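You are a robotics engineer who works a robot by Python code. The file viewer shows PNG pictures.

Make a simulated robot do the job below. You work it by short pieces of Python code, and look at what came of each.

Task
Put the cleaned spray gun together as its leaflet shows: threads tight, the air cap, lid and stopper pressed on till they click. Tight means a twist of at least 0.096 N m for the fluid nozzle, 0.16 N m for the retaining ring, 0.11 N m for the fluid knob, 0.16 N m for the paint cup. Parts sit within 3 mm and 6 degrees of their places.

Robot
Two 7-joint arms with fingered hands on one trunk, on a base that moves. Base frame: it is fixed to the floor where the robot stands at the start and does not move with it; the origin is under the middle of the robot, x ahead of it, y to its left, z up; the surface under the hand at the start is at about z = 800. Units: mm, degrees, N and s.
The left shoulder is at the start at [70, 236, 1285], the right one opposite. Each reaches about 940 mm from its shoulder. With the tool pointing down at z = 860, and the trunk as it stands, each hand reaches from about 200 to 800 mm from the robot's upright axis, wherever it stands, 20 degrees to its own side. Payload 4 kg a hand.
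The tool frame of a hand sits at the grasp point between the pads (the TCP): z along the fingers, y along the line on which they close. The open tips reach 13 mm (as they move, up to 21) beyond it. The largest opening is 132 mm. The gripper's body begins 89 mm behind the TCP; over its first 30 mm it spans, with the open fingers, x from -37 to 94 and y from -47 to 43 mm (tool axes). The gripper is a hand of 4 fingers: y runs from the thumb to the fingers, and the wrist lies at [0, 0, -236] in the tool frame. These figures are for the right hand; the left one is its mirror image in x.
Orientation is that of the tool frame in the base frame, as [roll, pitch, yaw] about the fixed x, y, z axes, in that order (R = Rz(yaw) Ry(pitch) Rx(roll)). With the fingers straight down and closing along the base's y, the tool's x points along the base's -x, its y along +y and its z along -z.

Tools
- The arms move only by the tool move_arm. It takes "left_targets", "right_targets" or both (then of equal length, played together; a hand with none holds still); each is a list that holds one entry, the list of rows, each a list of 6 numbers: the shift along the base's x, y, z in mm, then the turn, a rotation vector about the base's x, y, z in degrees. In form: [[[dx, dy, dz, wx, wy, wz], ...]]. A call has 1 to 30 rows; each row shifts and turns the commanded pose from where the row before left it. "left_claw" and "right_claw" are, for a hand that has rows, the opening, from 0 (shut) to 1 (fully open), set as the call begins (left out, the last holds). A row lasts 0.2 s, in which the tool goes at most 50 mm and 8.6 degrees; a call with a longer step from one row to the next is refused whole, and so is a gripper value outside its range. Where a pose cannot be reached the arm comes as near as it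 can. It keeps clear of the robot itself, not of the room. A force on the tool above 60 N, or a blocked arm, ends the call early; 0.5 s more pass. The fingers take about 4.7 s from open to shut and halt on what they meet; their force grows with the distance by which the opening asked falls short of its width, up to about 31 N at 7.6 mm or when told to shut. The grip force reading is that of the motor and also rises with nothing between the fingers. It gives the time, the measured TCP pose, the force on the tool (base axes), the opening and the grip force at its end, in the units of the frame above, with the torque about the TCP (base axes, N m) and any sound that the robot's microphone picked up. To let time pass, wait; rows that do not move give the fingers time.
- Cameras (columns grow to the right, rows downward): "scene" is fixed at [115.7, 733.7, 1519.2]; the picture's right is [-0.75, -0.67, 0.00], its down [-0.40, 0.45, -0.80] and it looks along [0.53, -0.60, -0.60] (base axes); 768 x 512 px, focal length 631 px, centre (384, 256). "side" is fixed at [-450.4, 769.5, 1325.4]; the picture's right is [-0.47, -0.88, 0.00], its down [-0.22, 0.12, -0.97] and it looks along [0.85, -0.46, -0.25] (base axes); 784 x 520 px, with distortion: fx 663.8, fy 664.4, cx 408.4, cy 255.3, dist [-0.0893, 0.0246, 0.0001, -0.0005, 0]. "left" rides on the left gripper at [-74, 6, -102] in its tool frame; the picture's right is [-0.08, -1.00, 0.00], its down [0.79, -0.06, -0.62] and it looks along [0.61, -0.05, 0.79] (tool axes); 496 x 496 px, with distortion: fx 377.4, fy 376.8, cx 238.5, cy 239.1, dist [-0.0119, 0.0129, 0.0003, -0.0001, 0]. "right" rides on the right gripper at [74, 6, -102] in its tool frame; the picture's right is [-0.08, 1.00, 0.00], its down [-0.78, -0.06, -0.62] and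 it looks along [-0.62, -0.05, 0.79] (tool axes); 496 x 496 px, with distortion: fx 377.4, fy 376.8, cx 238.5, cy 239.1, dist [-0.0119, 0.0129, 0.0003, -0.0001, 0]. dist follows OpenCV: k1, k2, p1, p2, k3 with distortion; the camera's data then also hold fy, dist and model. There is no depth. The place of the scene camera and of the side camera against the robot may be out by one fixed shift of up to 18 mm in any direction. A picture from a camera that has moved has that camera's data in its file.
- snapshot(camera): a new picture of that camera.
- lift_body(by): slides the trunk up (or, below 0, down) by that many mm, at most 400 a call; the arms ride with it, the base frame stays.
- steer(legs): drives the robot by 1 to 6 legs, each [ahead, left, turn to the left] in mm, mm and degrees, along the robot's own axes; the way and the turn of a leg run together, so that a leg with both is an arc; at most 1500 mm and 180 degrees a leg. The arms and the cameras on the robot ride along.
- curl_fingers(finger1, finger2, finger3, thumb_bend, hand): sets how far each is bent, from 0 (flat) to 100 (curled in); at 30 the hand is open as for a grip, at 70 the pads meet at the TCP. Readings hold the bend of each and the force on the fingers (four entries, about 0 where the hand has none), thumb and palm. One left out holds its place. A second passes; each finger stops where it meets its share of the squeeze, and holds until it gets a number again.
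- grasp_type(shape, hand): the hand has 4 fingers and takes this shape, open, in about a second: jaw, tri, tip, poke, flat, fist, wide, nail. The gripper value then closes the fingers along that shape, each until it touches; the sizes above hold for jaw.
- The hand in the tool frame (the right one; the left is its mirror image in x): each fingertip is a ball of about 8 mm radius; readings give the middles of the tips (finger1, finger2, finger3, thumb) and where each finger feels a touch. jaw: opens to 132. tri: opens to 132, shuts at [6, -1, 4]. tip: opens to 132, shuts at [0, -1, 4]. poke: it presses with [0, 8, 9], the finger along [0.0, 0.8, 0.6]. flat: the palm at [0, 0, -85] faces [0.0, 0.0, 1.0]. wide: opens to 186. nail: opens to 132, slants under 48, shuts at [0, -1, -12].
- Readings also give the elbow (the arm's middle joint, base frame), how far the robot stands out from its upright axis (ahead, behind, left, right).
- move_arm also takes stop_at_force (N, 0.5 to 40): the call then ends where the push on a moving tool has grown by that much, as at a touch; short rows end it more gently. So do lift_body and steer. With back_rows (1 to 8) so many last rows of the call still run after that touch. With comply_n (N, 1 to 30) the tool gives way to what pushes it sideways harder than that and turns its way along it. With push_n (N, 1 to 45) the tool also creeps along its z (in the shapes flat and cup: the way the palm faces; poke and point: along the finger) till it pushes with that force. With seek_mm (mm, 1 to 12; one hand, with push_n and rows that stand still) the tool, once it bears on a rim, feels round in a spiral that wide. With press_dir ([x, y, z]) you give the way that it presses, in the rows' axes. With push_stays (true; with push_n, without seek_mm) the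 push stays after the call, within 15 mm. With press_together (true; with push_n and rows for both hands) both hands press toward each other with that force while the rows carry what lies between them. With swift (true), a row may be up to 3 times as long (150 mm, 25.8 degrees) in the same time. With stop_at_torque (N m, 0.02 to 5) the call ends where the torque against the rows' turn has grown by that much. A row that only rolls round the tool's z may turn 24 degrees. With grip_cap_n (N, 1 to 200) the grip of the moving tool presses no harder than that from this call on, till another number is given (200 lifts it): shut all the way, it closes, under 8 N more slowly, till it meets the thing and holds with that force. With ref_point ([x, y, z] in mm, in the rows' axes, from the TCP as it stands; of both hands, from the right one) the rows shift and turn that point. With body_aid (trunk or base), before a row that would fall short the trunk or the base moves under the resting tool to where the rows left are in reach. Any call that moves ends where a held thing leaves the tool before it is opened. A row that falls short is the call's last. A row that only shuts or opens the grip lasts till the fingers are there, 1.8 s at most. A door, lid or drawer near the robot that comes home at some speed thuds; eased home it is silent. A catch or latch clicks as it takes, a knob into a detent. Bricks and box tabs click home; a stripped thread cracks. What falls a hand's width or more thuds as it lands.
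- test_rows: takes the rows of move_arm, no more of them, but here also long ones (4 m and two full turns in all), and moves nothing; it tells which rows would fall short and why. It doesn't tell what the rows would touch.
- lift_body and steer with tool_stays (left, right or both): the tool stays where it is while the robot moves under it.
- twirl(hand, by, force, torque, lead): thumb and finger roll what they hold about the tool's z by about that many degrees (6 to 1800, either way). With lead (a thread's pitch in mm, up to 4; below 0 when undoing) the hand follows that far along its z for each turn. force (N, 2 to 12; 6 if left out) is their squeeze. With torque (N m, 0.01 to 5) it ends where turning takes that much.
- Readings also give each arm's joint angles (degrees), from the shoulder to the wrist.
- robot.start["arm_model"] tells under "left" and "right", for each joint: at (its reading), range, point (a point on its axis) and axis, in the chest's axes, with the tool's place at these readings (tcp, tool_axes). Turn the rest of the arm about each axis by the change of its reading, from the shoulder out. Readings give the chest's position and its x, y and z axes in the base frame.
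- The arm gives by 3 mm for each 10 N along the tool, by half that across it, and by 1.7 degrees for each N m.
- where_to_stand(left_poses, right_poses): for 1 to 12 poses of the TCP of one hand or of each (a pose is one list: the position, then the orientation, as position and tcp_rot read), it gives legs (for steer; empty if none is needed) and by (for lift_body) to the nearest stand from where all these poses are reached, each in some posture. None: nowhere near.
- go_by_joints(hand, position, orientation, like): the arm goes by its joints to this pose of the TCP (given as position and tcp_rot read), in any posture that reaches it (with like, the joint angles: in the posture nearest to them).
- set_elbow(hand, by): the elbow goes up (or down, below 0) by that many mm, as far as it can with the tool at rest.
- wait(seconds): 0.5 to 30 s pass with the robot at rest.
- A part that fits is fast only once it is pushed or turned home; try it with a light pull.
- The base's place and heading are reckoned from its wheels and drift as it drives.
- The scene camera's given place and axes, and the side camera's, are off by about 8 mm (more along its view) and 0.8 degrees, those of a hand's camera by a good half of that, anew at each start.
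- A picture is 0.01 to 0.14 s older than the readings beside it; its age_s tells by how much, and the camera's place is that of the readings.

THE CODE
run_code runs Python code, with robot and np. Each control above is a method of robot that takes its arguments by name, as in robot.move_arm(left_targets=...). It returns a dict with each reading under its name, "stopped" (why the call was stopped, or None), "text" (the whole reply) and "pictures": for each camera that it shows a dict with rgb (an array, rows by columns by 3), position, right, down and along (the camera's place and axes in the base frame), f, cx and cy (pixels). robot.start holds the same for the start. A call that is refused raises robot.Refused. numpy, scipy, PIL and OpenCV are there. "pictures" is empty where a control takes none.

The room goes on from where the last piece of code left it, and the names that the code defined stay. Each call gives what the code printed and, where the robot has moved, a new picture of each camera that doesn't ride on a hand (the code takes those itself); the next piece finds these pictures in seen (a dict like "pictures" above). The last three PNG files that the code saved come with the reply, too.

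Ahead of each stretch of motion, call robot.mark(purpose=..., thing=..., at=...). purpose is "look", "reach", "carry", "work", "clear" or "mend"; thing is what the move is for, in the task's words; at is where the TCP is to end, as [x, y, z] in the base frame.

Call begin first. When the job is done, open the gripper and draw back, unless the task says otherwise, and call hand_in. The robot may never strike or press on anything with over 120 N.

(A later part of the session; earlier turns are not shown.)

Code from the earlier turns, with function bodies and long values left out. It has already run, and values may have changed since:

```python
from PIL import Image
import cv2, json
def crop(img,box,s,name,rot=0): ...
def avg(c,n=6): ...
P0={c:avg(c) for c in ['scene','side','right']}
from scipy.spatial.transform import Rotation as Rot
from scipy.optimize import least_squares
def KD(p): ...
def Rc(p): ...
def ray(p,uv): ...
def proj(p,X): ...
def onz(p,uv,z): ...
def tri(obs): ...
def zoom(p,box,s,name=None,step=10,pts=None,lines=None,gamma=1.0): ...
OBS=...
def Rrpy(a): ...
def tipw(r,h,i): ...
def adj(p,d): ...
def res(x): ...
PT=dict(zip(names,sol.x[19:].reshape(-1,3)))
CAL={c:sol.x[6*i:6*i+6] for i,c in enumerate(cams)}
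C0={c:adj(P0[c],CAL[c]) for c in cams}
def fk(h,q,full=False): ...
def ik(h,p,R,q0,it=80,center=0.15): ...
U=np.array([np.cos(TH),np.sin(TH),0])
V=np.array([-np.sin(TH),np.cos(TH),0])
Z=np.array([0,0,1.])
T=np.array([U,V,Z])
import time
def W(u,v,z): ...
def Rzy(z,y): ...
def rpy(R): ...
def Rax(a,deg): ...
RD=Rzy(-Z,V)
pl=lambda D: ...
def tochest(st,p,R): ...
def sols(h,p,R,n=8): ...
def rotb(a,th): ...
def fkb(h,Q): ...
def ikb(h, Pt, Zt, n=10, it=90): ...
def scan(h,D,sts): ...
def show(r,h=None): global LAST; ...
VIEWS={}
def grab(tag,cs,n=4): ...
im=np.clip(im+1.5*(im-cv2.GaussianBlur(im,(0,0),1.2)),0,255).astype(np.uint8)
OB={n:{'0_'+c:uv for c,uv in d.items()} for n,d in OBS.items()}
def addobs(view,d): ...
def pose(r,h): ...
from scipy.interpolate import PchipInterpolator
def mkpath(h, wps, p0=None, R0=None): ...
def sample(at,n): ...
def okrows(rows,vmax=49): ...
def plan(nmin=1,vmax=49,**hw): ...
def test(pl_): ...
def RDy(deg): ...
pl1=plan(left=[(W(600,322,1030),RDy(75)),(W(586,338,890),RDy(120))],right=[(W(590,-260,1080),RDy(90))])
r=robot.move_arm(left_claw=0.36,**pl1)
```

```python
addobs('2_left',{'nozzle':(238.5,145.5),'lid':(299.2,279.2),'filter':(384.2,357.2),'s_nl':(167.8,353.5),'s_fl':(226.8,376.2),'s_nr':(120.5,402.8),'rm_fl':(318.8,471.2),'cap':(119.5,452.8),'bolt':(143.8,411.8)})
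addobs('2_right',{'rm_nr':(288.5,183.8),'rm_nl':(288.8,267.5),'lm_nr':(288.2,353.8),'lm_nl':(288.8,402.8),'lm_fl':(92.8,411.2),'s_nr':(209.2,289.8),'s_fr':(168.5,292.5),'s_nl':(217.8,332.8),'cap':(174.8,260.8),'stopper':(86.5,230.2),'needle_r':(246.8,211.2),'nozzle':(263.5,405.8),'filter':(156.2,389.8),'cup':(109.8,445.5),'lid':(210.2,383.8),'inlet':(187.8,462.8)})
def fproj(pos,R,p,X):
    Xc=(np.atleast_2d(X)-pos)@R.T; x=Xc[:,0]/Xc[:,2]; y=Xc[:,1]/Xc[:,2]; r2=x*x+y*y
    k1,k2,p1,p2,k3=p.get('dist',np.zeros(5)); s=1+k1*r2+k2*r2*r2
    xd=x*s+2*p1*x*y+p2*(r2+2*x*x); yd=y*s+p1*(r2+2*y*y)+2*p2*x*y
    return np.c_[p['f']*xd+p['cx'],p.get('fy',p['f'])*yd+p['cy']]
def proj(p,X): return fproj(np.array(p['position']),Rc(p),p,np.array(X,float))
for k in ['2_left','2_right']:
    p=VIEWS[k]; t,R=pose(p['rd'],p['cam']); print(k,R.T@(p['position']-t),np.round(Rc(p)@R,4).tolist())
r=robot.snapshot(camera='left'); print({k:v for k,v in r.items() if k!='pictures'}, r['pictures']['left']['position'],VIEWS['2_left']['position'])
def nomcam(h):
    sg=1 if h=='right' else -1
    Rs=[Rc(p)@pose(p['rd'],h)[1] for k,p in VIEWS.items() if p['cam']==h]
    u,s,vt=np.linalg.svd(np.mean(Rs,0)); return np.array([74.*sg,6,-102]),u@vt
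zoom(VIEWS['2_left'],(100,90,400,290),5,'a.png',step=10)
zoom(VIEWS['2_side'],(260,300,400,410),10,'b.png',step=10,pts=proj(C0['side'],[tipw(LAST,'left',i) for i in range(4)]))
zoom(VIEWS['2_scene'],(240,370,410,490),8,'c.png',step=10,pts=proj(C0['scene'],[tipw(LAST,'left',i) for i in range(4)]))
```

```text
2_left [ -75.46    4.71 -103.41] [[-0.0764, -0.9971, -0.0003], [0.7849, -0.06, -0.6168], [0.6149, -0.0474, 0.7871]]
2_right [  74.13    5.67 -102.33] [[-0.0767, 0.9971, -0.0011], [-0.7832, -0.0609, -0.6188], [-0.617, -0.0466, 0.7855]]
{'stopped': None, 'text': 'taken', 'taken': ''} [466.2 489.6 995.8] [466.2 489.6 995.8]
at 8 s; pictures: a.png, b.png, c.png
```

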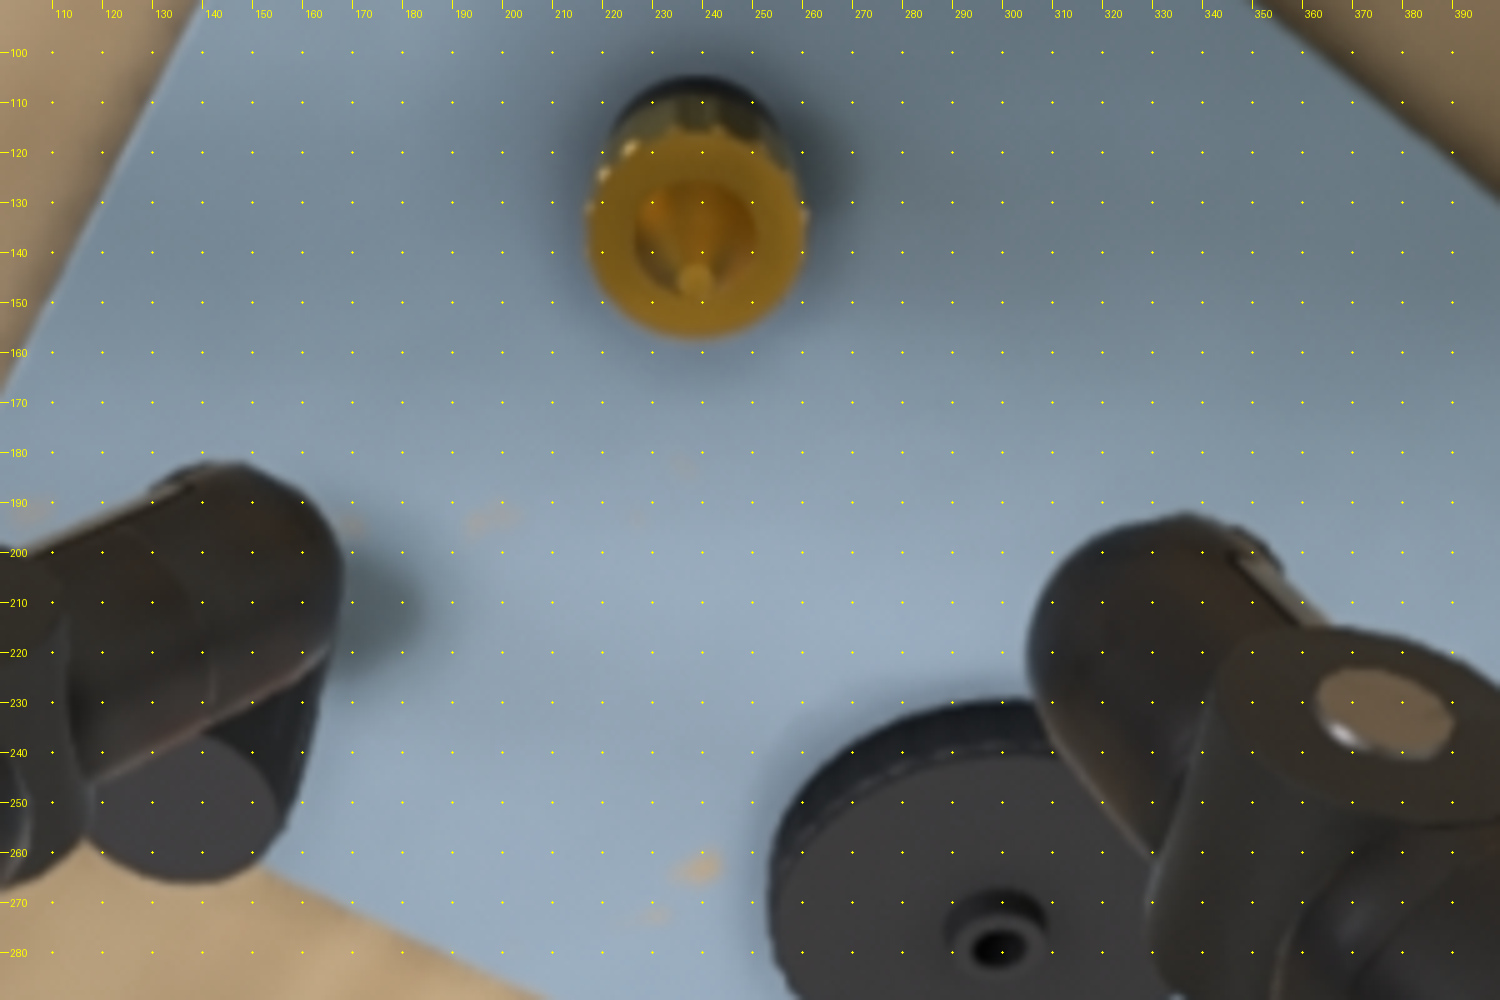

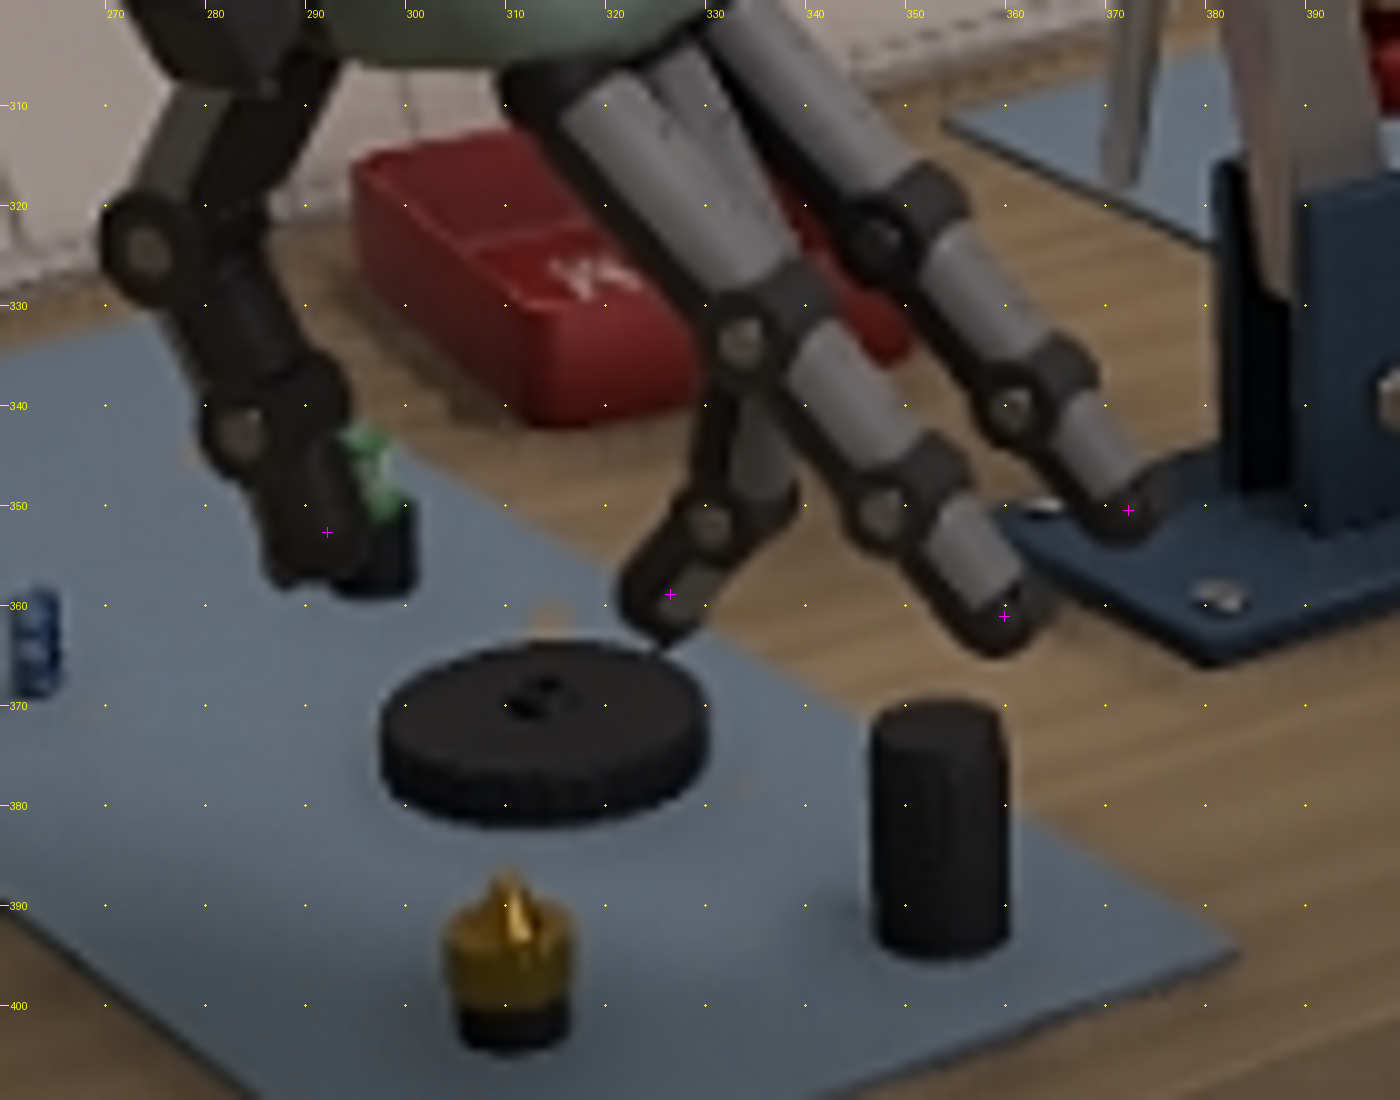

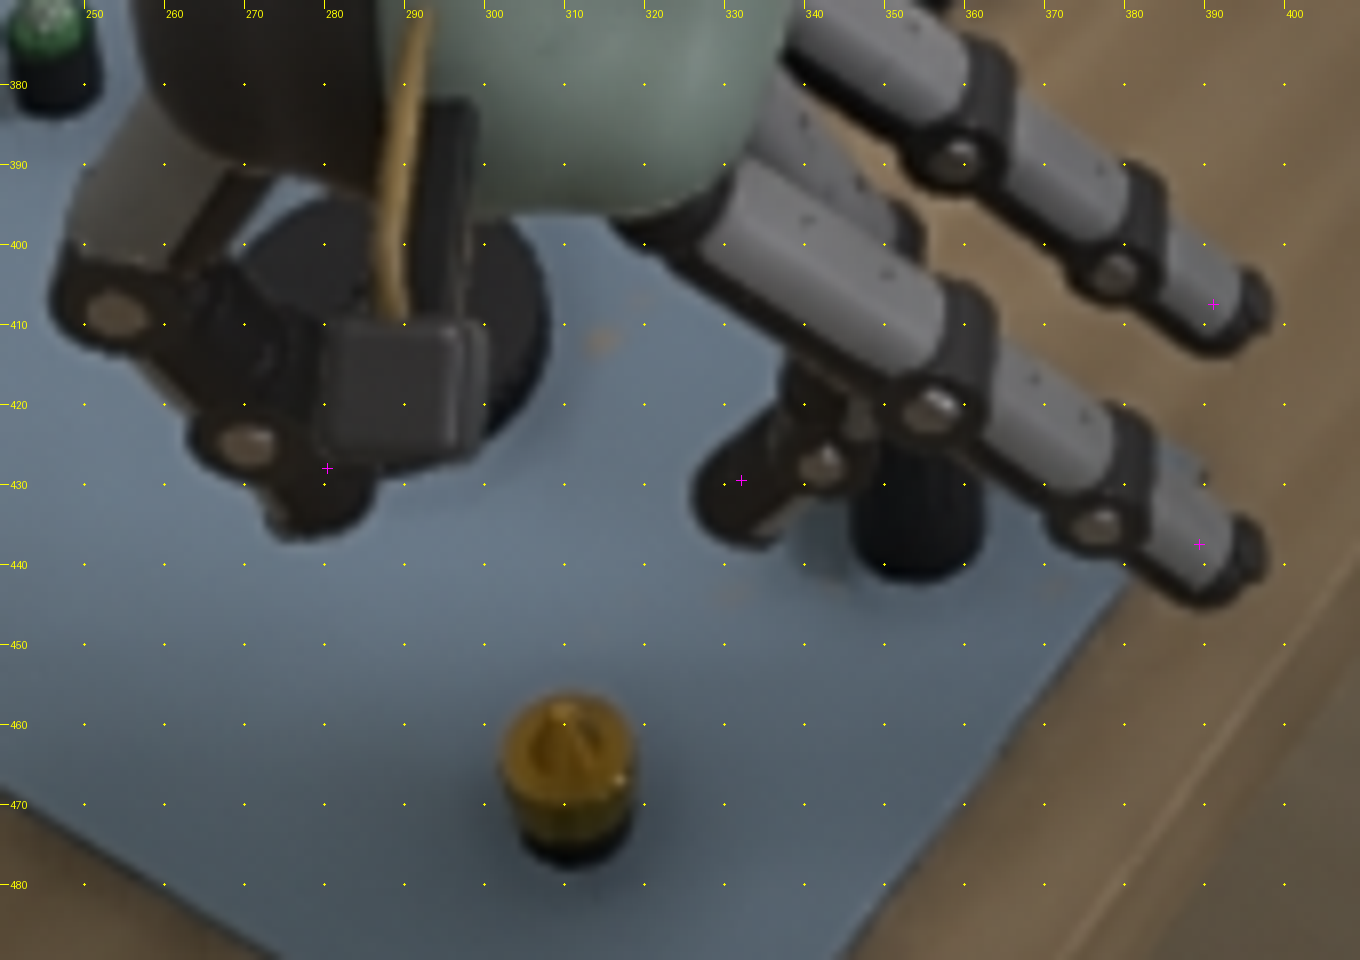

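```python
TIPOB=[('0_side','left',3,(434.2,156.5),1),('0_side','left',2,(345.7,164.8),1),('0_side','right',3,(546.2,133.3),1),('0_side','right',0,(489.8,137.5),1),
('0_scene','left',3,(495,178.3),1),('0_scene','right',3,(538.5,42.8),1),
('2_left','left',1,(145.2,205.3),1.2),('2_left','left',3,(331,220.5),1.2),
('2_side','left',1,(325.5,359.2),.7),('2_side','left',0,(358.8,360.7),.7),('2_side','left',2,(371.5,349.8),.7),
('2_scene','left',1,(332.25,431.6),.7),('2_scene','left',0,(389.5,438.5),.7),('2_scene','left',2,(391.1,407.6),.7)]
def rv2R(d): return cv2.Rodrigues(np.radians(np.array(d,float)))[0]
def R2rv(R): return np.degrees(Rot.from_matrix(R).as_rotvec())
NOM={h:nomcam(h) for h in('left','right')}
def readpose(tag,h):
    v=[p for k,p in VIEWS.items() if k.split('_')[0]==tag][0]
    t,R=pose(v['rd'],h); k=tag+'_'+h
    if k in VIEWS:
        p=VIEWS[k]; R2=Rc(p).T@NOM[h][1]; R=rv2R(R2rv(R2@R.T)*.5)@R
        t2=np.array(p['position'])-R@NOM[h][0]; t=t+(t2-t)*WCAM
    return t,R,v['stand'],v['rd']
WCAM=.6
SC=W(676,150,900)
def BA(ref=1,skip=(),verbose=True,sp=0.7,sr=0.12):
    global PT,CAL,HE,POSE,STO,CF
    names=[n for n in OB if len(OB[n])>=2]
    keys=sorted({tuple(v.split('_')) for n in names for v in OB[n] if v.split('_')[1] in('left','right')}|{(v.split('_')[0],h) for v,h,i,uv,s in TIPOB})
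    RP_={k:readpose(*k) for k in keys}; stands=sorted({v[2] for v in RP_.values()}-{ref})
    byv={}
    for i,n in enumerate(names):
        for v,uv in OB[n].items(): byv.setdefault(v,[]).append((i,uv))
    byv={v:(np.array([a for a,b in l]),np.array([b for a,b in l])) for v,l in byv.items()}
    nk=len(keys); ns=len(stands); o1=24; o2=o1+6*nk; o3=o2+3*ns
    mats=[i for i,n in enumerate(names) if n[:3] in('rm_','lm_')]
    F0={c:(np.array(P0[c]['position']),Rc(P0[c])) for c in('scene','side')}
    def unpack(x):
        F={c:(F0[c][0]+x[6*i:6*i+3],F0[c][1]@rv2R(x[6*i+3:6*i+6]).T) for i,c in enumerate(('scene','side'))}
        H={h:(NOM[h][0]+x[12+6*i:15+6*i],NOM[h][1]@rv2R(x[15+6*i:18+6*i]).T) for i,h in enumerate(('left','right'))}
        so={s:x[o2+3*i:o2+3*i+3] for i,s in enumerate(stands)}; so[ref]=np.zeros(3)
        Q={}
        for i,k in enumerate(keys):
            t,R,s,_=RP_[k]; Rs=rv2R([0,0,so[s][2]])
            Q[k]=(Rs@(t-SC)+SC+np.r_[so[s][:2],0]+x[o1+6*i:o1+6*i+3],rv2R(x[o1+6*i+3:o1+6*i+6])@Rs@R)
        return F,H,Q,so,x[o3+1:].reshape(-1,3)
    def camof(v,F,H,Q):
        tag,c=v.split('_')
        if c in F: return F[c]
        t,R=Q[(tag,c)]; return t+R@H[c][0],H[c][1]@R.T
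    def res(x,pr=False):
        F,H,Q,so,X=unpack(x); r=[]
        for v,(idx,uv) in byv.items():
            e=fproj(*camof(v,F,H,Q),VIEWS[v],X[idx])-uv; r.append(e.ravel()/.45)
            if pr:
                for i,ee in zip(idx,e):
                    if np.abs(ee).max()>1.1: print('  res',v,names[i],ee)
        for v,h,i,uv,s in TIPOB:
            k=(v.split('_')[0],h); t,R=Q[k]
            e=fproj(*camof(v,F,H,Q),VIEWS[v],t+R@np.array(RP_[k][3][h+'_fingertips'][i]))[0]-uv; r.append(e/s)
            if pr and np.abs(e).max()>1.2: print('  tip',v,h,i,e)
        r.append((X[mats,2]-x[o3])/.2)
        r.append(x[:24]/np.r_[np.tile([12]*3+[.7]*3,2),np.tile([3]*3+[.4]*3,2)])
        r.append(x[o1:o2]/np.tile([sp]*3+[sr]*3,nk)); r.append(x[o2:o3]/np.tile([8,8,.6],ns))
        return np.concatenate(r)
    X0=[PT[n] if n in PT else tri([(VIEWS[v],uv) for v,uv in OB[n].items()])[0] for n in names]
    sol=least_squares(res,np.r_[np.zeros(o3),804,np.ravel(X0)],loss='soft_l1',f_scale=2,x_scale='jac',max_nfev=25)
    CF,HE,POSE,STO,X=unpack(sol.x); PT=dict(zip(names,X))
    if verbose:
        res(sol.x,True); sd=np.sqrt(np.diag(np.linalg.inv(sol.jac.T@sol.jac)))
        print('cost',sol.cost,len(sol.fun)-len(sol.x),'mat z',sol.x[o3],sd[o3]); print(sol.x[:24].reshape(4,6)); print('sd',sd[12:24]); print(STO)
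        for i,k in enumerate(keys): print(k,T@sol.x[o1+6*i:o1+6*i+3],sol.x[o1+6*i+3:o1+6*i+6],'tcp',T@POSE[k][0])
        print({n:(T@PT[n]).round(1).tolist() for n in names if n not in skip})
def cam(v,tp=None):
    tag,c=v.split('_'); p=dict(VIEWS[v])
    if c in CF: pos,R=CF[c]
    else:
        t,Rt=tp if tp is not None else (POSE[(tag,c)] if (tag,c) in POSE else readpose(tag,c)[:2])
        pos,R=t+Rt@HE[c][0],HE[c][1]@Rt.T
    p['position']=pos; p['right'],p['down'],p['along']=R; return p
t0=time.time(); BA(); print(time.time()-t0)
```

```text
tip 2_left left 1 [-0.05  1.63]
cost 34.108631401576474 151 mat z 803.2675856786458 0.860456225470613
[[-8.46 -1.98 -6.64  0.04 -0.89  0.86]
 [ 4.52 -3.17 -5.77  0.27 -0.19  0.05]
 [ 1.78 -1.04 -0.92  0.15  0.01 -0.01]
 [-3.4   0.68  0.62 -0.36 -0.44  0.18]]
sd [0.54 0.43 0.67 0.12 0.12 0.13 1.12 1.32 1.32 0.14 0.14 0.14]
{0: array([-1.69,  0.31,  0.24]), 1: array([0., 0., 0.])}
('0', 'left') [-0.   -0.14 -0.06] [-0.01 -0.    0.  ] tcp [ 445.86  275.94 1220.64]
('0', 'right') [-0.01  0.15  0.15] [0.07 0.02 0.  ] tcp [ 550.36  -98.15 1230.84]
('1', 'left') [ 0.1   0.   -0.11] [ 0.02 -0.02 -0.09] tcp [ 667.1   240.26 1220.41]
('1', 'right') [-0.01 -0.21  0.03] [-0.05 -0.   -0.  ] tcp [ 803.32 -123.75 1230.63]
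('2', 'left') [-0.09  0.13 -0.  ] [-0.   -0.02  0.09] tcp [587.34 337.31 893.34]
('2', 'right') [0.03 0.08 0.04] [ 0.05  0.01 -0.02] tcp [ 587.32 -261.2  1081.21]
{'rm_fr': [930.1, -107.7, 803.3], 'rm_fl': [929.2, 22.6, 803.2], 'rm_nr': [539.4, -108.3, 803.2], 'rm_nl': [538.8, 21.5, 803.3], 's_nr': [650.5, 48.8, 810.4], 's_nl': [650.0, 145.4, 810.5], 's_fl': [708.4, 145.4, 810.6], 'cap': [684.4, -20.6, 824.4], 'stopper': [779.9, -78.3, 825.8], 'needle_r': [588.9, -86.7, 820.4], 'ring': [878.7, -66.5, 819.1], 'bolt': [658.3, 94.7, 835.9], 'front': [679.8, 172.9, 960.3], 'inlet': [678.7, 149.0, 996.7], 'lm_fr': [929.9, 223.1, 803.3], 'lm_fl': [928.7, 382.5, 803.2], 'lm_nr': [538.9, 222.1, 803.2], 'lid': [677.5, 277.8, 818.6], 'knob': [574.4, 260.0, 842.6], 'nozzle': [588.5, 336.8, 832.5], 'spring': [763.3, 336.8, 823.6], 'filter': [769.0, 262.5, 833.8], 'cup': [858.3, 338.4, 890.2], 'gm': [708.6, 442.7, 803.2], 'lm_nl': [537.8, 381.8, 803.3], 's_fr': [708.4, 49.1, 811.0]}
2.5488386154174805
at 8 s; pictures: none, as the robot has not moved
```

```python
def circ(c,a,r,n=48):
    a=np.array(a,float); a/=np.linalg.norm(a); e1=np.cross(a,U if abs(a@U)<.9 else V); e1/=np.linalg.norm(e1); e2=np.cross(a,e1)
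    th=np.linspace(0,2*np.pi,n+1); return np.array(c)+r*(np.cos(th)[:,None]*e1+np.sin(th)[:,None]*e2)
def rev(o,a,prof): return [circ(np.array(o)+np.array(a)*s,a,r) for s,r in prof]
def tiles(items,name,size=480,cols=3):
    # items: (camera, centre 3D, half size in mm, list of 3D polylines)
    rows=(len(items)+cols-1)//cols; out=Image.new('RGB',(size*min(cols,len(items)),size*rows))
    for i,it in enumerate(items):
        p,c,hs,L=it[:4]; g=it[4] if len(it)>4 else 1
        uv=proj(p,c)[0]; hp=int(round(hs*p['f']/((c-p['position'])@Rc(p)[2]))); u,v=np.round(uv).astype(int)
        im=zoom(p,(u-hp,v-hp,u+hp,v+hp),size/(2*hp),lines=[proj(p,l) for l in L],gamma=g,step=10 if hp<70 else 20)
        out.paste(im,(size*(i%cols),size*(i//cols)))
    out.save(name)
NOZ=[(0,1.5),(-10,5.5),(-10,10.2),(-21,10.2),(-29.2,8.5)]
L=rev(PT['nozzle'],Z,NOZ); c=PT['nozzle']-12*Z
tiles([(cam(v),c,25,l) for l in (L,[]) for v in['2_left','0_side','0_scene']],'a.png')
print('rear',T@onz(cam('2_right'),(181.8,407.2),960.3))
GUN=[(0,5.5),(0,15),(-12,15),(-12,13.5),(-80,13.5),(-80,8.5),(-91,8.5),(-91,2.5)]
L=rev(PT['front'],V,GUN)+rev(PT['inlet'],Z,[(0,5),(0,8),(-17,8),(-17,9)]); c=PT['front']-45*V+10*Z
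tiles([(cam(v),c,60,L) for v in['1_left','0_side','0_scene','2_right']],'b.png',size=740,cols=2)
```

```text
rear [679.14  86.89 960.3 ]
at 8 s; pictures: a.png, b.png
```

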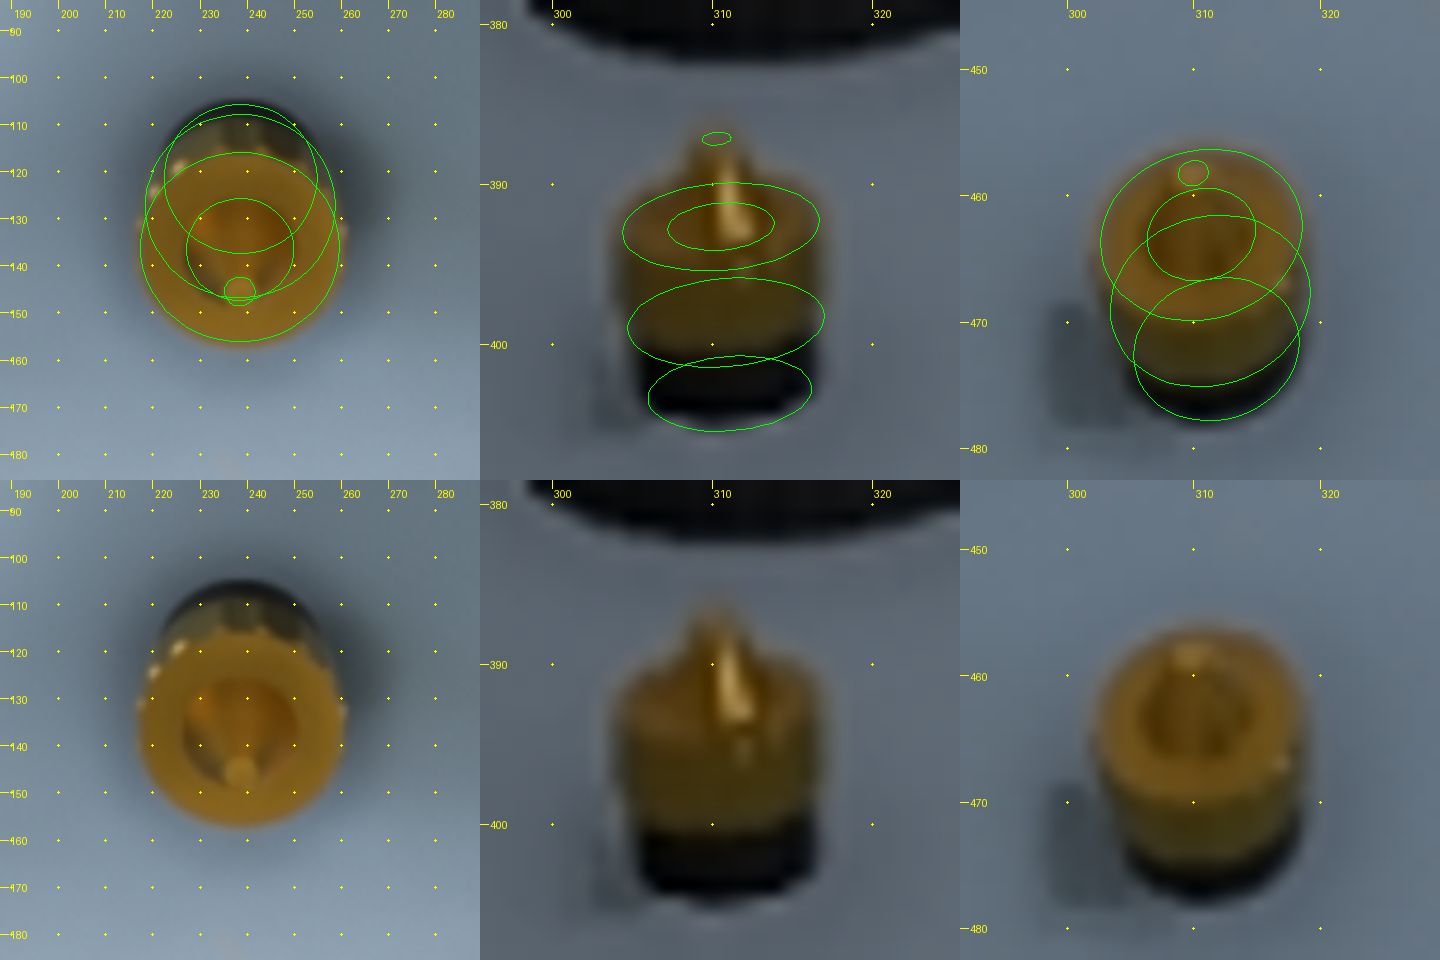

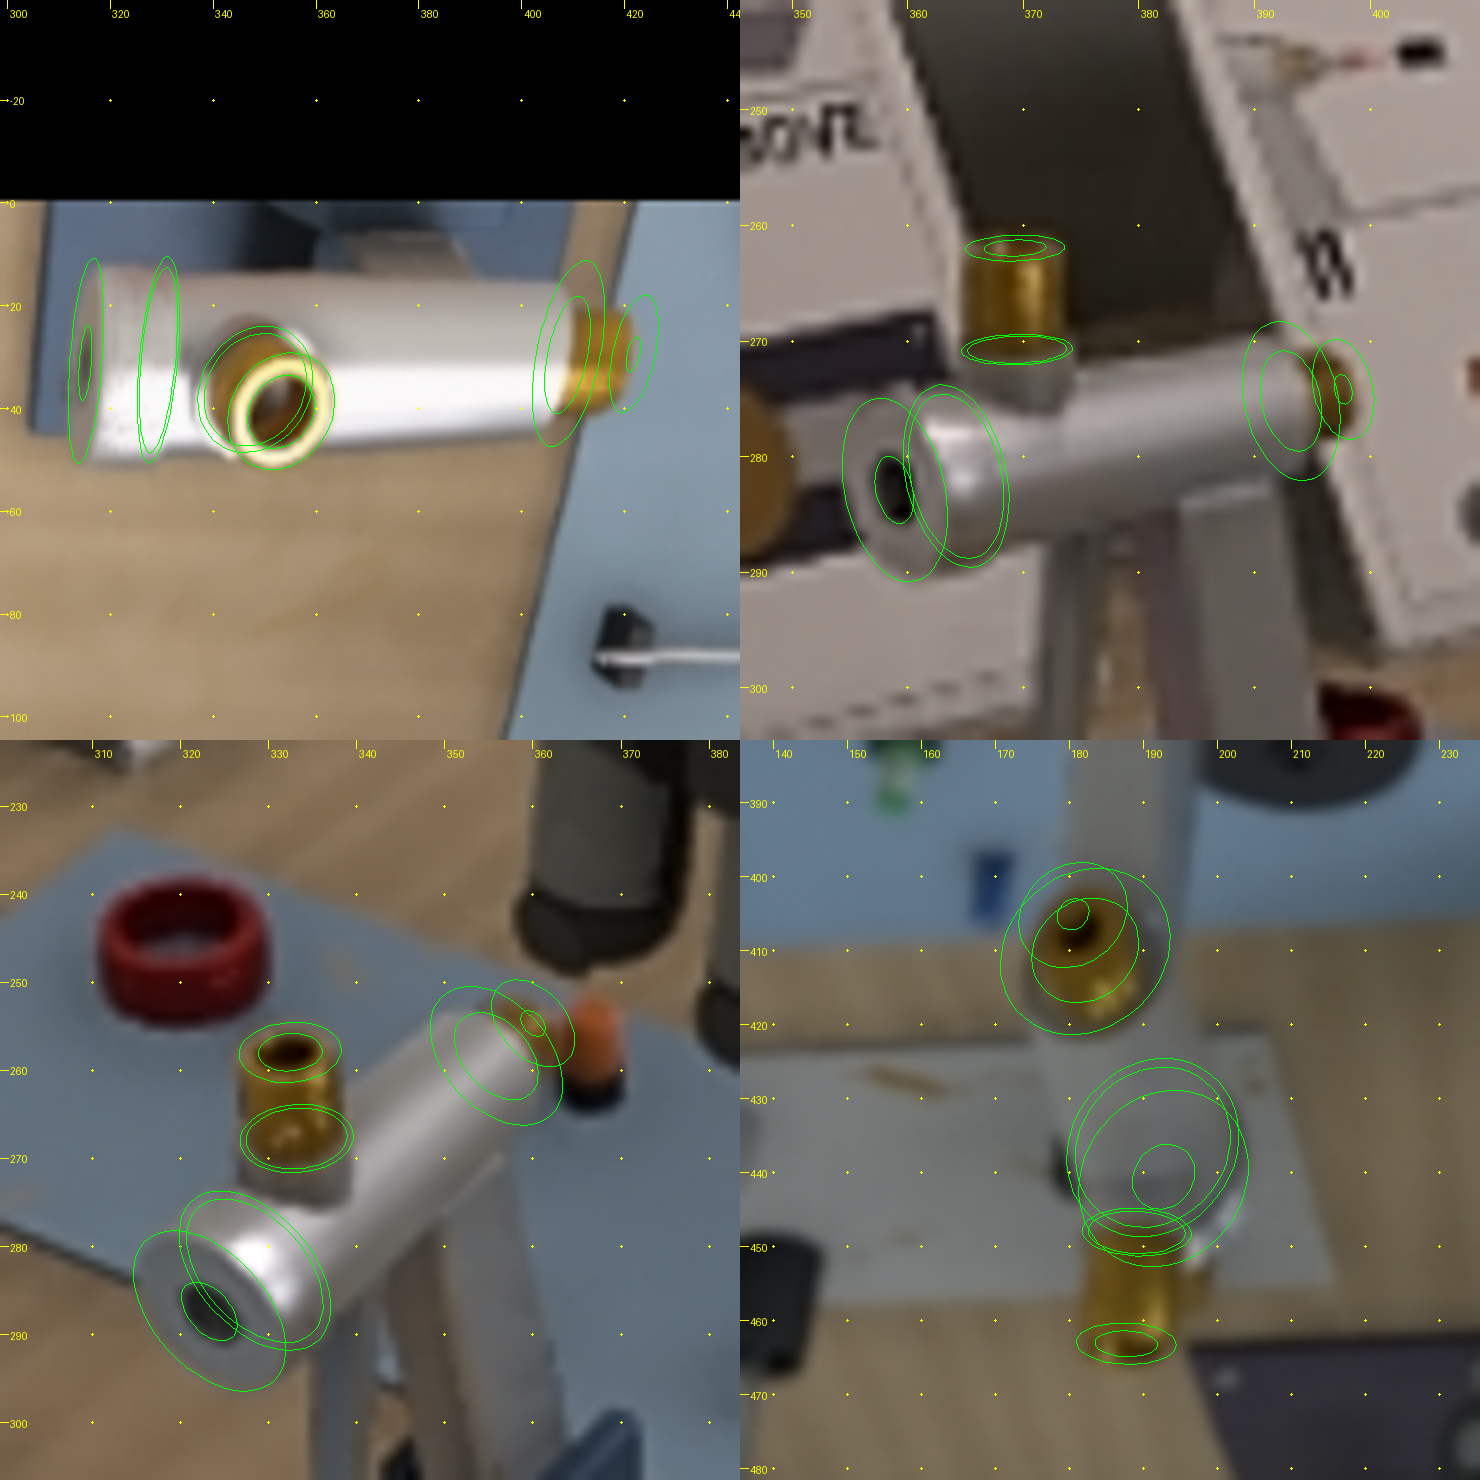

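```python
EST={h:POSE[('2',h)] for h in('left','right')}
_mk=mkpath
def mkpath(h,wps): return _mk(h,wps,*EST[h])
def apply_rows(tp,rows):
    t,R=tp
    for w in rows: t=t+np.array(w[:3]); R=rv2R(w[3:])@R
    return t,R
def run(pl_,**kw):
    n=len(list(pl_.values())[0][0]); assert n<=30,n
    r=robot.move_arm(**pl_,**kw)
    for k,v in pl_.items():
        h=k.split('_')[0]; show(r,h); t,R=apply_rows(EST[h],v[0]); tm,Rm=pose(r,h)
        print('   reading-prediction',T@(tm-t),T@R2rv(Rm@R.T))
        if r['stopped'] or np.linalg.norm(tm-t)>3.5 or 'push_n' in kw or 'comply_n' in kw: EST[h]=(tm,Rm)
        else:
            g=.35 if np.abs(np.array(v[0])).sum()>100 else .1
            EST[h]=(t+g*(tm-t),rv2R(.5*R2rv(Rm@R.T))@R)
    return r
def still(h,n): return {h+'_targets':[[[0]*6]*n]}
def look(tag,h,others=('side',)):
    grab(tag,[h]+list(others)); t,R=readpose(tag,h)[:2]
    print('   look',tag,'read',T@t,'est',T@EST[h][0])
robot.mark(purpose='reach',thing='fluid nozzle',at=list(W(588.1,336.55,823.5)))
r=run(plan(nmin=5,left=[(W(588.1,336.55,823.5),RDy(120))]),left_claw=0.25)
look('3','left',('side','scene'))
L=rev(PT['nozzle'],Z,NOZ); c=PT['nozzle']-12*Z
def tipcircles(p,h,tp=None,rd=None,ids=(1,3)):
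    t,R=tp or EST[h]; rd=rd or p['rd']; out=[]
    for i in ids:
        c=t+R@np.array(rd[h+'_fingertips'][i]); out.append(circ(c,c-p['position'],8.8 if i==3 else 8))
    return out
print(LAST['left_fingertips'])
cs=[cam('3_left',EST['left']),cam('3_side'),cam('3_scene')]
tiles([(p,c,35,L+tipcircles(p,'left')) for p in cs],'a.png',size=740,cols=2)
```

```text
t=9.4 left uvz=[587.9  334.38 823.6 ] rpy=[-179.9, 0.4, -50.0] F(uvz)=[-0.46 -0.32 -0.1 ] M(uvz)=[0.03, -0.005, -0.02] w=32.4 gf=0.0 q=[-1.7, 88.6, -28.7, 122.5, -64.7, -17.3, -26.2]
   stopped: None {"left joints allow a turn about the tool's z of": [140.0, -200.0]}
   reading-prediction [-0.2  -2.17  0.1 ] [ 0.4   0.11 -0.2 ]
   look 3 read [588.52 335.5  823.1 ] est [588.08 336.33 823.51]
[[-23.2, 102.4, -13.1], [0.4, 23.8, 5.0], [22.5, 103.2, -12.3], [-0.3, -25.6, 3.4]]
at 9 s; pictures: scene, side, a.png
```

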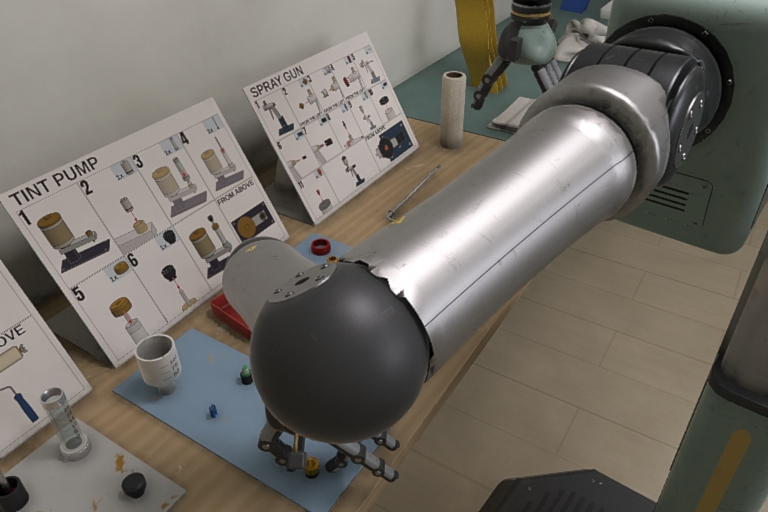

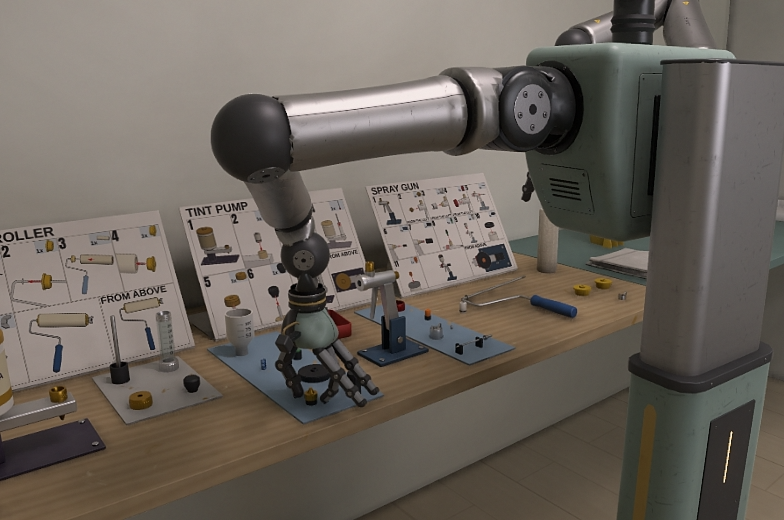

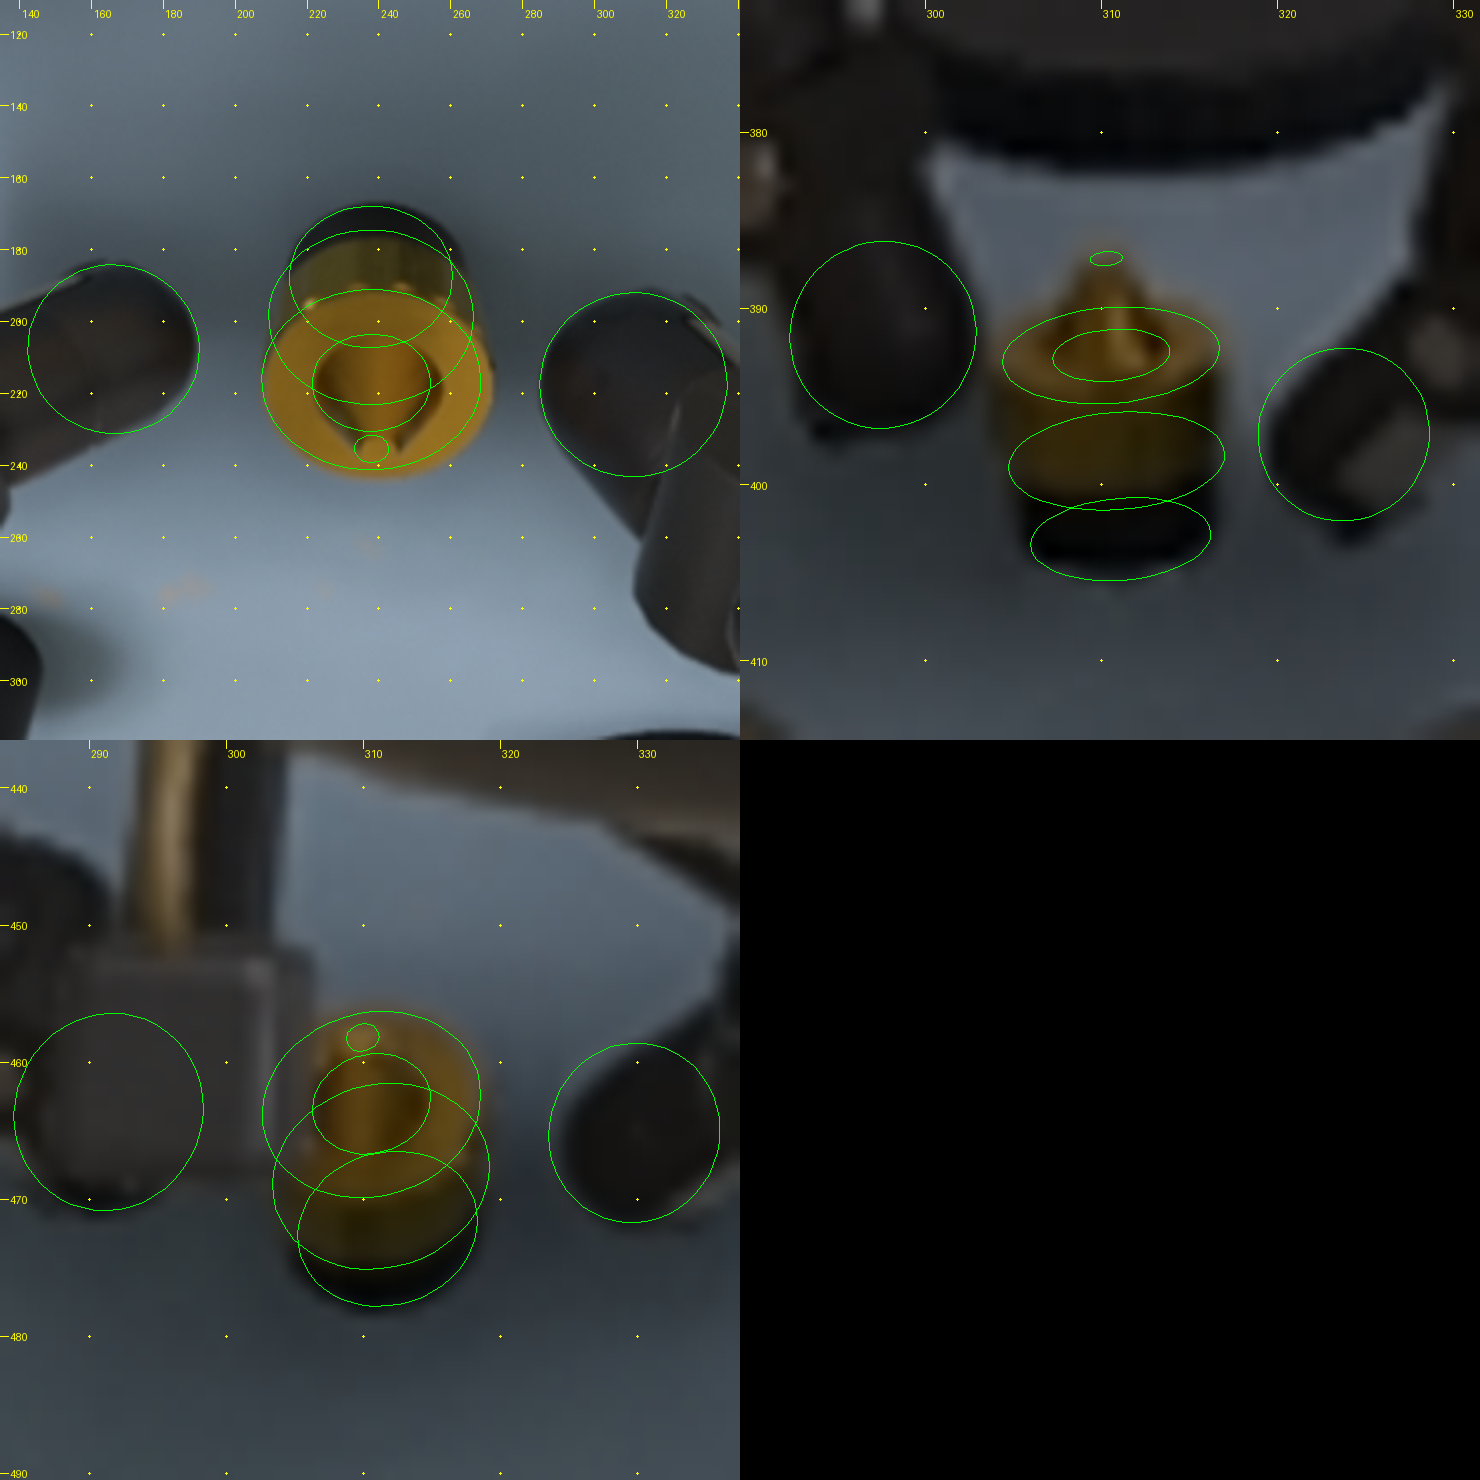

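```python
y=EST['left'][1][:,1]
rows=[list(np.r_[-.5*y,0,0,0])]+[[0]*6]*4
r=run({'left_targets':[rows]},left_claw=0,grip_cap_n=20); print(r['text'][:700])
look('4','left')
robot.mark(purpose='carry',thing='fluid nozzle',at=list(W(679.8,205,960.3)))
if r['left_gripper_width']>15 and r['left_finger_force']>8:
    r=run({'left_targets':[[[0,0,4,0,0,0],[0,0,8,0,0,0],[0,0,12,0,0,0]]]}); print(r['left_fingertips'])
    look('5','left')
def handpts(h,t,R,tips=None,shape='tip'):
    sg=1 if h=='right' else -1; tips=np.array(tips if tips is not None else LAST[h+'_fingertips']); S_=[]
    for i,tp in enumerate(tips):
        b=np.array([tp[0],-28 if i==3 else 30,-89.]); L_=np.linalg.norm(tp-b); bul=np.sqrt(max(106**2-L_**2,0))/2*.85
        for a in np.linspace(0,1,7): S_.append(np.r_[b+(tp-b)*a+np.array([0,(-1 if i==3 else 1)*bul*np.sin(np.pi*a),0]),9 if a==1 else 12])
    S_+= [[0,0,-115,48],[0,0,-165,38],[0,0,-236,50],[74*sg,6,-112,22],[50*sg,6,-115,12]]
    S_=np.array(S_); return t+S_[:,:3]@R.T,S_[:,3]
OBST={'barrel':(W(679.5,160,960.3),W(679.5,100,960.3),15),'inlet':(W(679,149,960),W(679,149,990),9),'grip':(W(679.5,120,950),W(679.5,95,830),20),'trigger':(W(679.5,142,950),W(679.5,152,895),6),
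'knob':(W(574.4,260,803),W(574.4,260,835),13),'cup':(W(858,338,840),W(858,338,872),33),'lid':(W(677.5,277.8,790),W(677.5,277.8,791),36),'spring':(W(763.3,336.8,803),W(763.3,336.8,820),6),'filter':(W(769,262.5,803),W(769,262.5,830),8),
'cap':(W(684.4,-20.6,803),W(684.4,-20.6,820),16),'stopper':(W(780,-78.3,803),W(780,-78.3,822),7),'ring':(W(878.7,-66.5,803),W(878.7,-66.5,804),22),'needle':(W(589,-87,820),W(589,0,820),5),'tray':(W(800,85,803),W(870,160,803),45)}
def segd(X,a,b):
    d=b-a; s=np.clip((X-a)@d/(d@d),0,1); return np.linalg.norm(X-a-s[:,None]*d,axis=1)
def clear(pl_,tips=None):
    for k,v in pl_.items():
        h=k.split('_')[0]; tp=EST[h]; best={}
        for j,w in enumerate(v[0]):
            for half in range(2):
                tp=apply_rows(tp,[np.array(w)/2]); X,rr=handpts(h,*tp,tips); Xt=X@T.T
                D={n:(segd(X,a,b)-r0-rr).min() for n,(a,b,r0) in OBST.items()}
                D['table']=(X[:,2]-rr-803).min(); D['leaflet']=((-(Xt[:,0]-958)*.9+(Xt[:,2]-803)*.43)-rr).min()
                for n,d in D.items():
                    if d<best.get(n,(1e9,))[0]: best[n]=(round(d),j)
        print(h,'clearance',{n:b for n,b in best.items() if b[0]<45})
RF=Rzy(-V,U)
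R0=EST['left'][1]; Rm=rv2R(R2rv(RF@R0.T)*.5)@R0
pl2=plan(left=[(W(630,315,935),Rm),(W(680,208,960.3),RF)]); test(pl2); clear(pl2)
c=EST['left'][0]-8*Z
tiles([(cam('4_left'),c-24*Z,35,[]),(cam('5_left',EST['left']),c,35,[]),(cam('5_side'),c,35,[])],'a.png')
```

```text
t=11.5 left uvz=[588.12 334.44 823.8 ] rpy=[-179.8, 0.4, -50.0] F(uvz)=[-0.96 -0.23 -0.5 ] M(uvz)=[0.01, -0.002, 0.0] w=15.8 gf=20.0 q=[-1.7, 88.6, -28.7, 122.5, -64.6, -17.3, -26.2]
   stopped: None {'left_mean force': [-0.05, 0.09, -0.03], 'left_touch': [None, [0.7, 9.9, 5.2], None, [-0.2, -9.9, 3.1]], 'right_mean force': [0.11, 0.16, 0.16], "left joints allow a turn about the tool's z of": [140.0, -200.0]}
   reading-prediction [-0.4  -2.14  0.29] [ 0.25 -0.03 -0.1 ]
t: 11.5
left_position: [519.6, 433.3, 823.8]
left_tcp_rot: [-179.8, 0.4, -50.0]
left_contact_force: [-0.9, -0.4, -0.5]
left_mean force: [-0.05, 0.09, -0.03]
left_ft_torque: [0.01, 0.0, 0.0]
left_gripper_width: 15.8
left_finger_force: 20.0
left_shape: tip
left_bend: [16.0, 66.0, 16.0, 65.0]
left_finger forces: [0.0, 18.7, 0.0, 0.0, 18.7, 0.0]
left_fingertips: [[-22.5, 86.8, 0.0], [0.0, 14.8, 5.0], [23.0, 87.1, -0.4], [-0.1, -17.0, 3.8]]
left_touch: [-, [0.7, 9.9, 5.2], -, [-0.2, -9.9, 3.1]]
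left_joint angles: [-1.7, 88.6, -28.7, 122.5, -64.6, -17.3, -26.2]
left_elbow: [298.5, 559.8, 1260.2]
right_position: [624.2, -153.3, 1080.9]
right_tcp_rot: [-179.8, -0.2, -79.8]
right_contact_force: [-0.6
   look 4 read [588.8  335.54 823.25] est [588.47 336.37 823.54]
t=12.6 left uvz=[588.12 334.44 849.8 ] rpy=[-179.8, 0.4, -50.0] F(uvz)=[0.48 0.42 0.2 ] M(uvz)=[0.0, 0.0, 0.02] w=15.8 gf=19.8 q=[-0.6, 92.7, -27.9, 125.8, -64.9, -14.3, -23.2]
   stopped: None {'left_touch': [None, [0.4, 10.2, 5.0], None, [0.2, -9.1, 2.8]], "left joints allow a turn about the tool's z of": [150.0, -190.0]}
   reading-prediction [-0.36 -1.93  2.26] [ 0.12 -0.02 -0.05]
[[-22.5, 86.8, 0.0], [0.0, 14.8, 5.0], [23.0, 87.1, -0.4], [-0.1, -17.0, 3.8]]
   look 5 read [588.2  334.34 849.31] est [588.44 336.17 847.77]
rows 21 left hand would fall short: row 13, 14, 15, 16, 17, 18, 19, 20, 21 (row 13: joint 1 at its end (1 is at the shoulder); short by 9.0 mm and 7.0 degrees; another posture of the arm reaches the last pose; with body_aid the robot looks for a place from which the rows are in reach)
left fingertips at the last pose, as now bent (base frame): [[717.0, 340.0, 982.0], [647.0, 322.0, 959.0], [717.0, 340.0, 936.0], [615.0, 318.0, 959.0]]
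left clearance {'barrel': (22, 20), 'inlet': (38, 20), 'knob': (29, 0), 'table': (34, 0)}
at 13 s; pictures: scene, side, a.png
```

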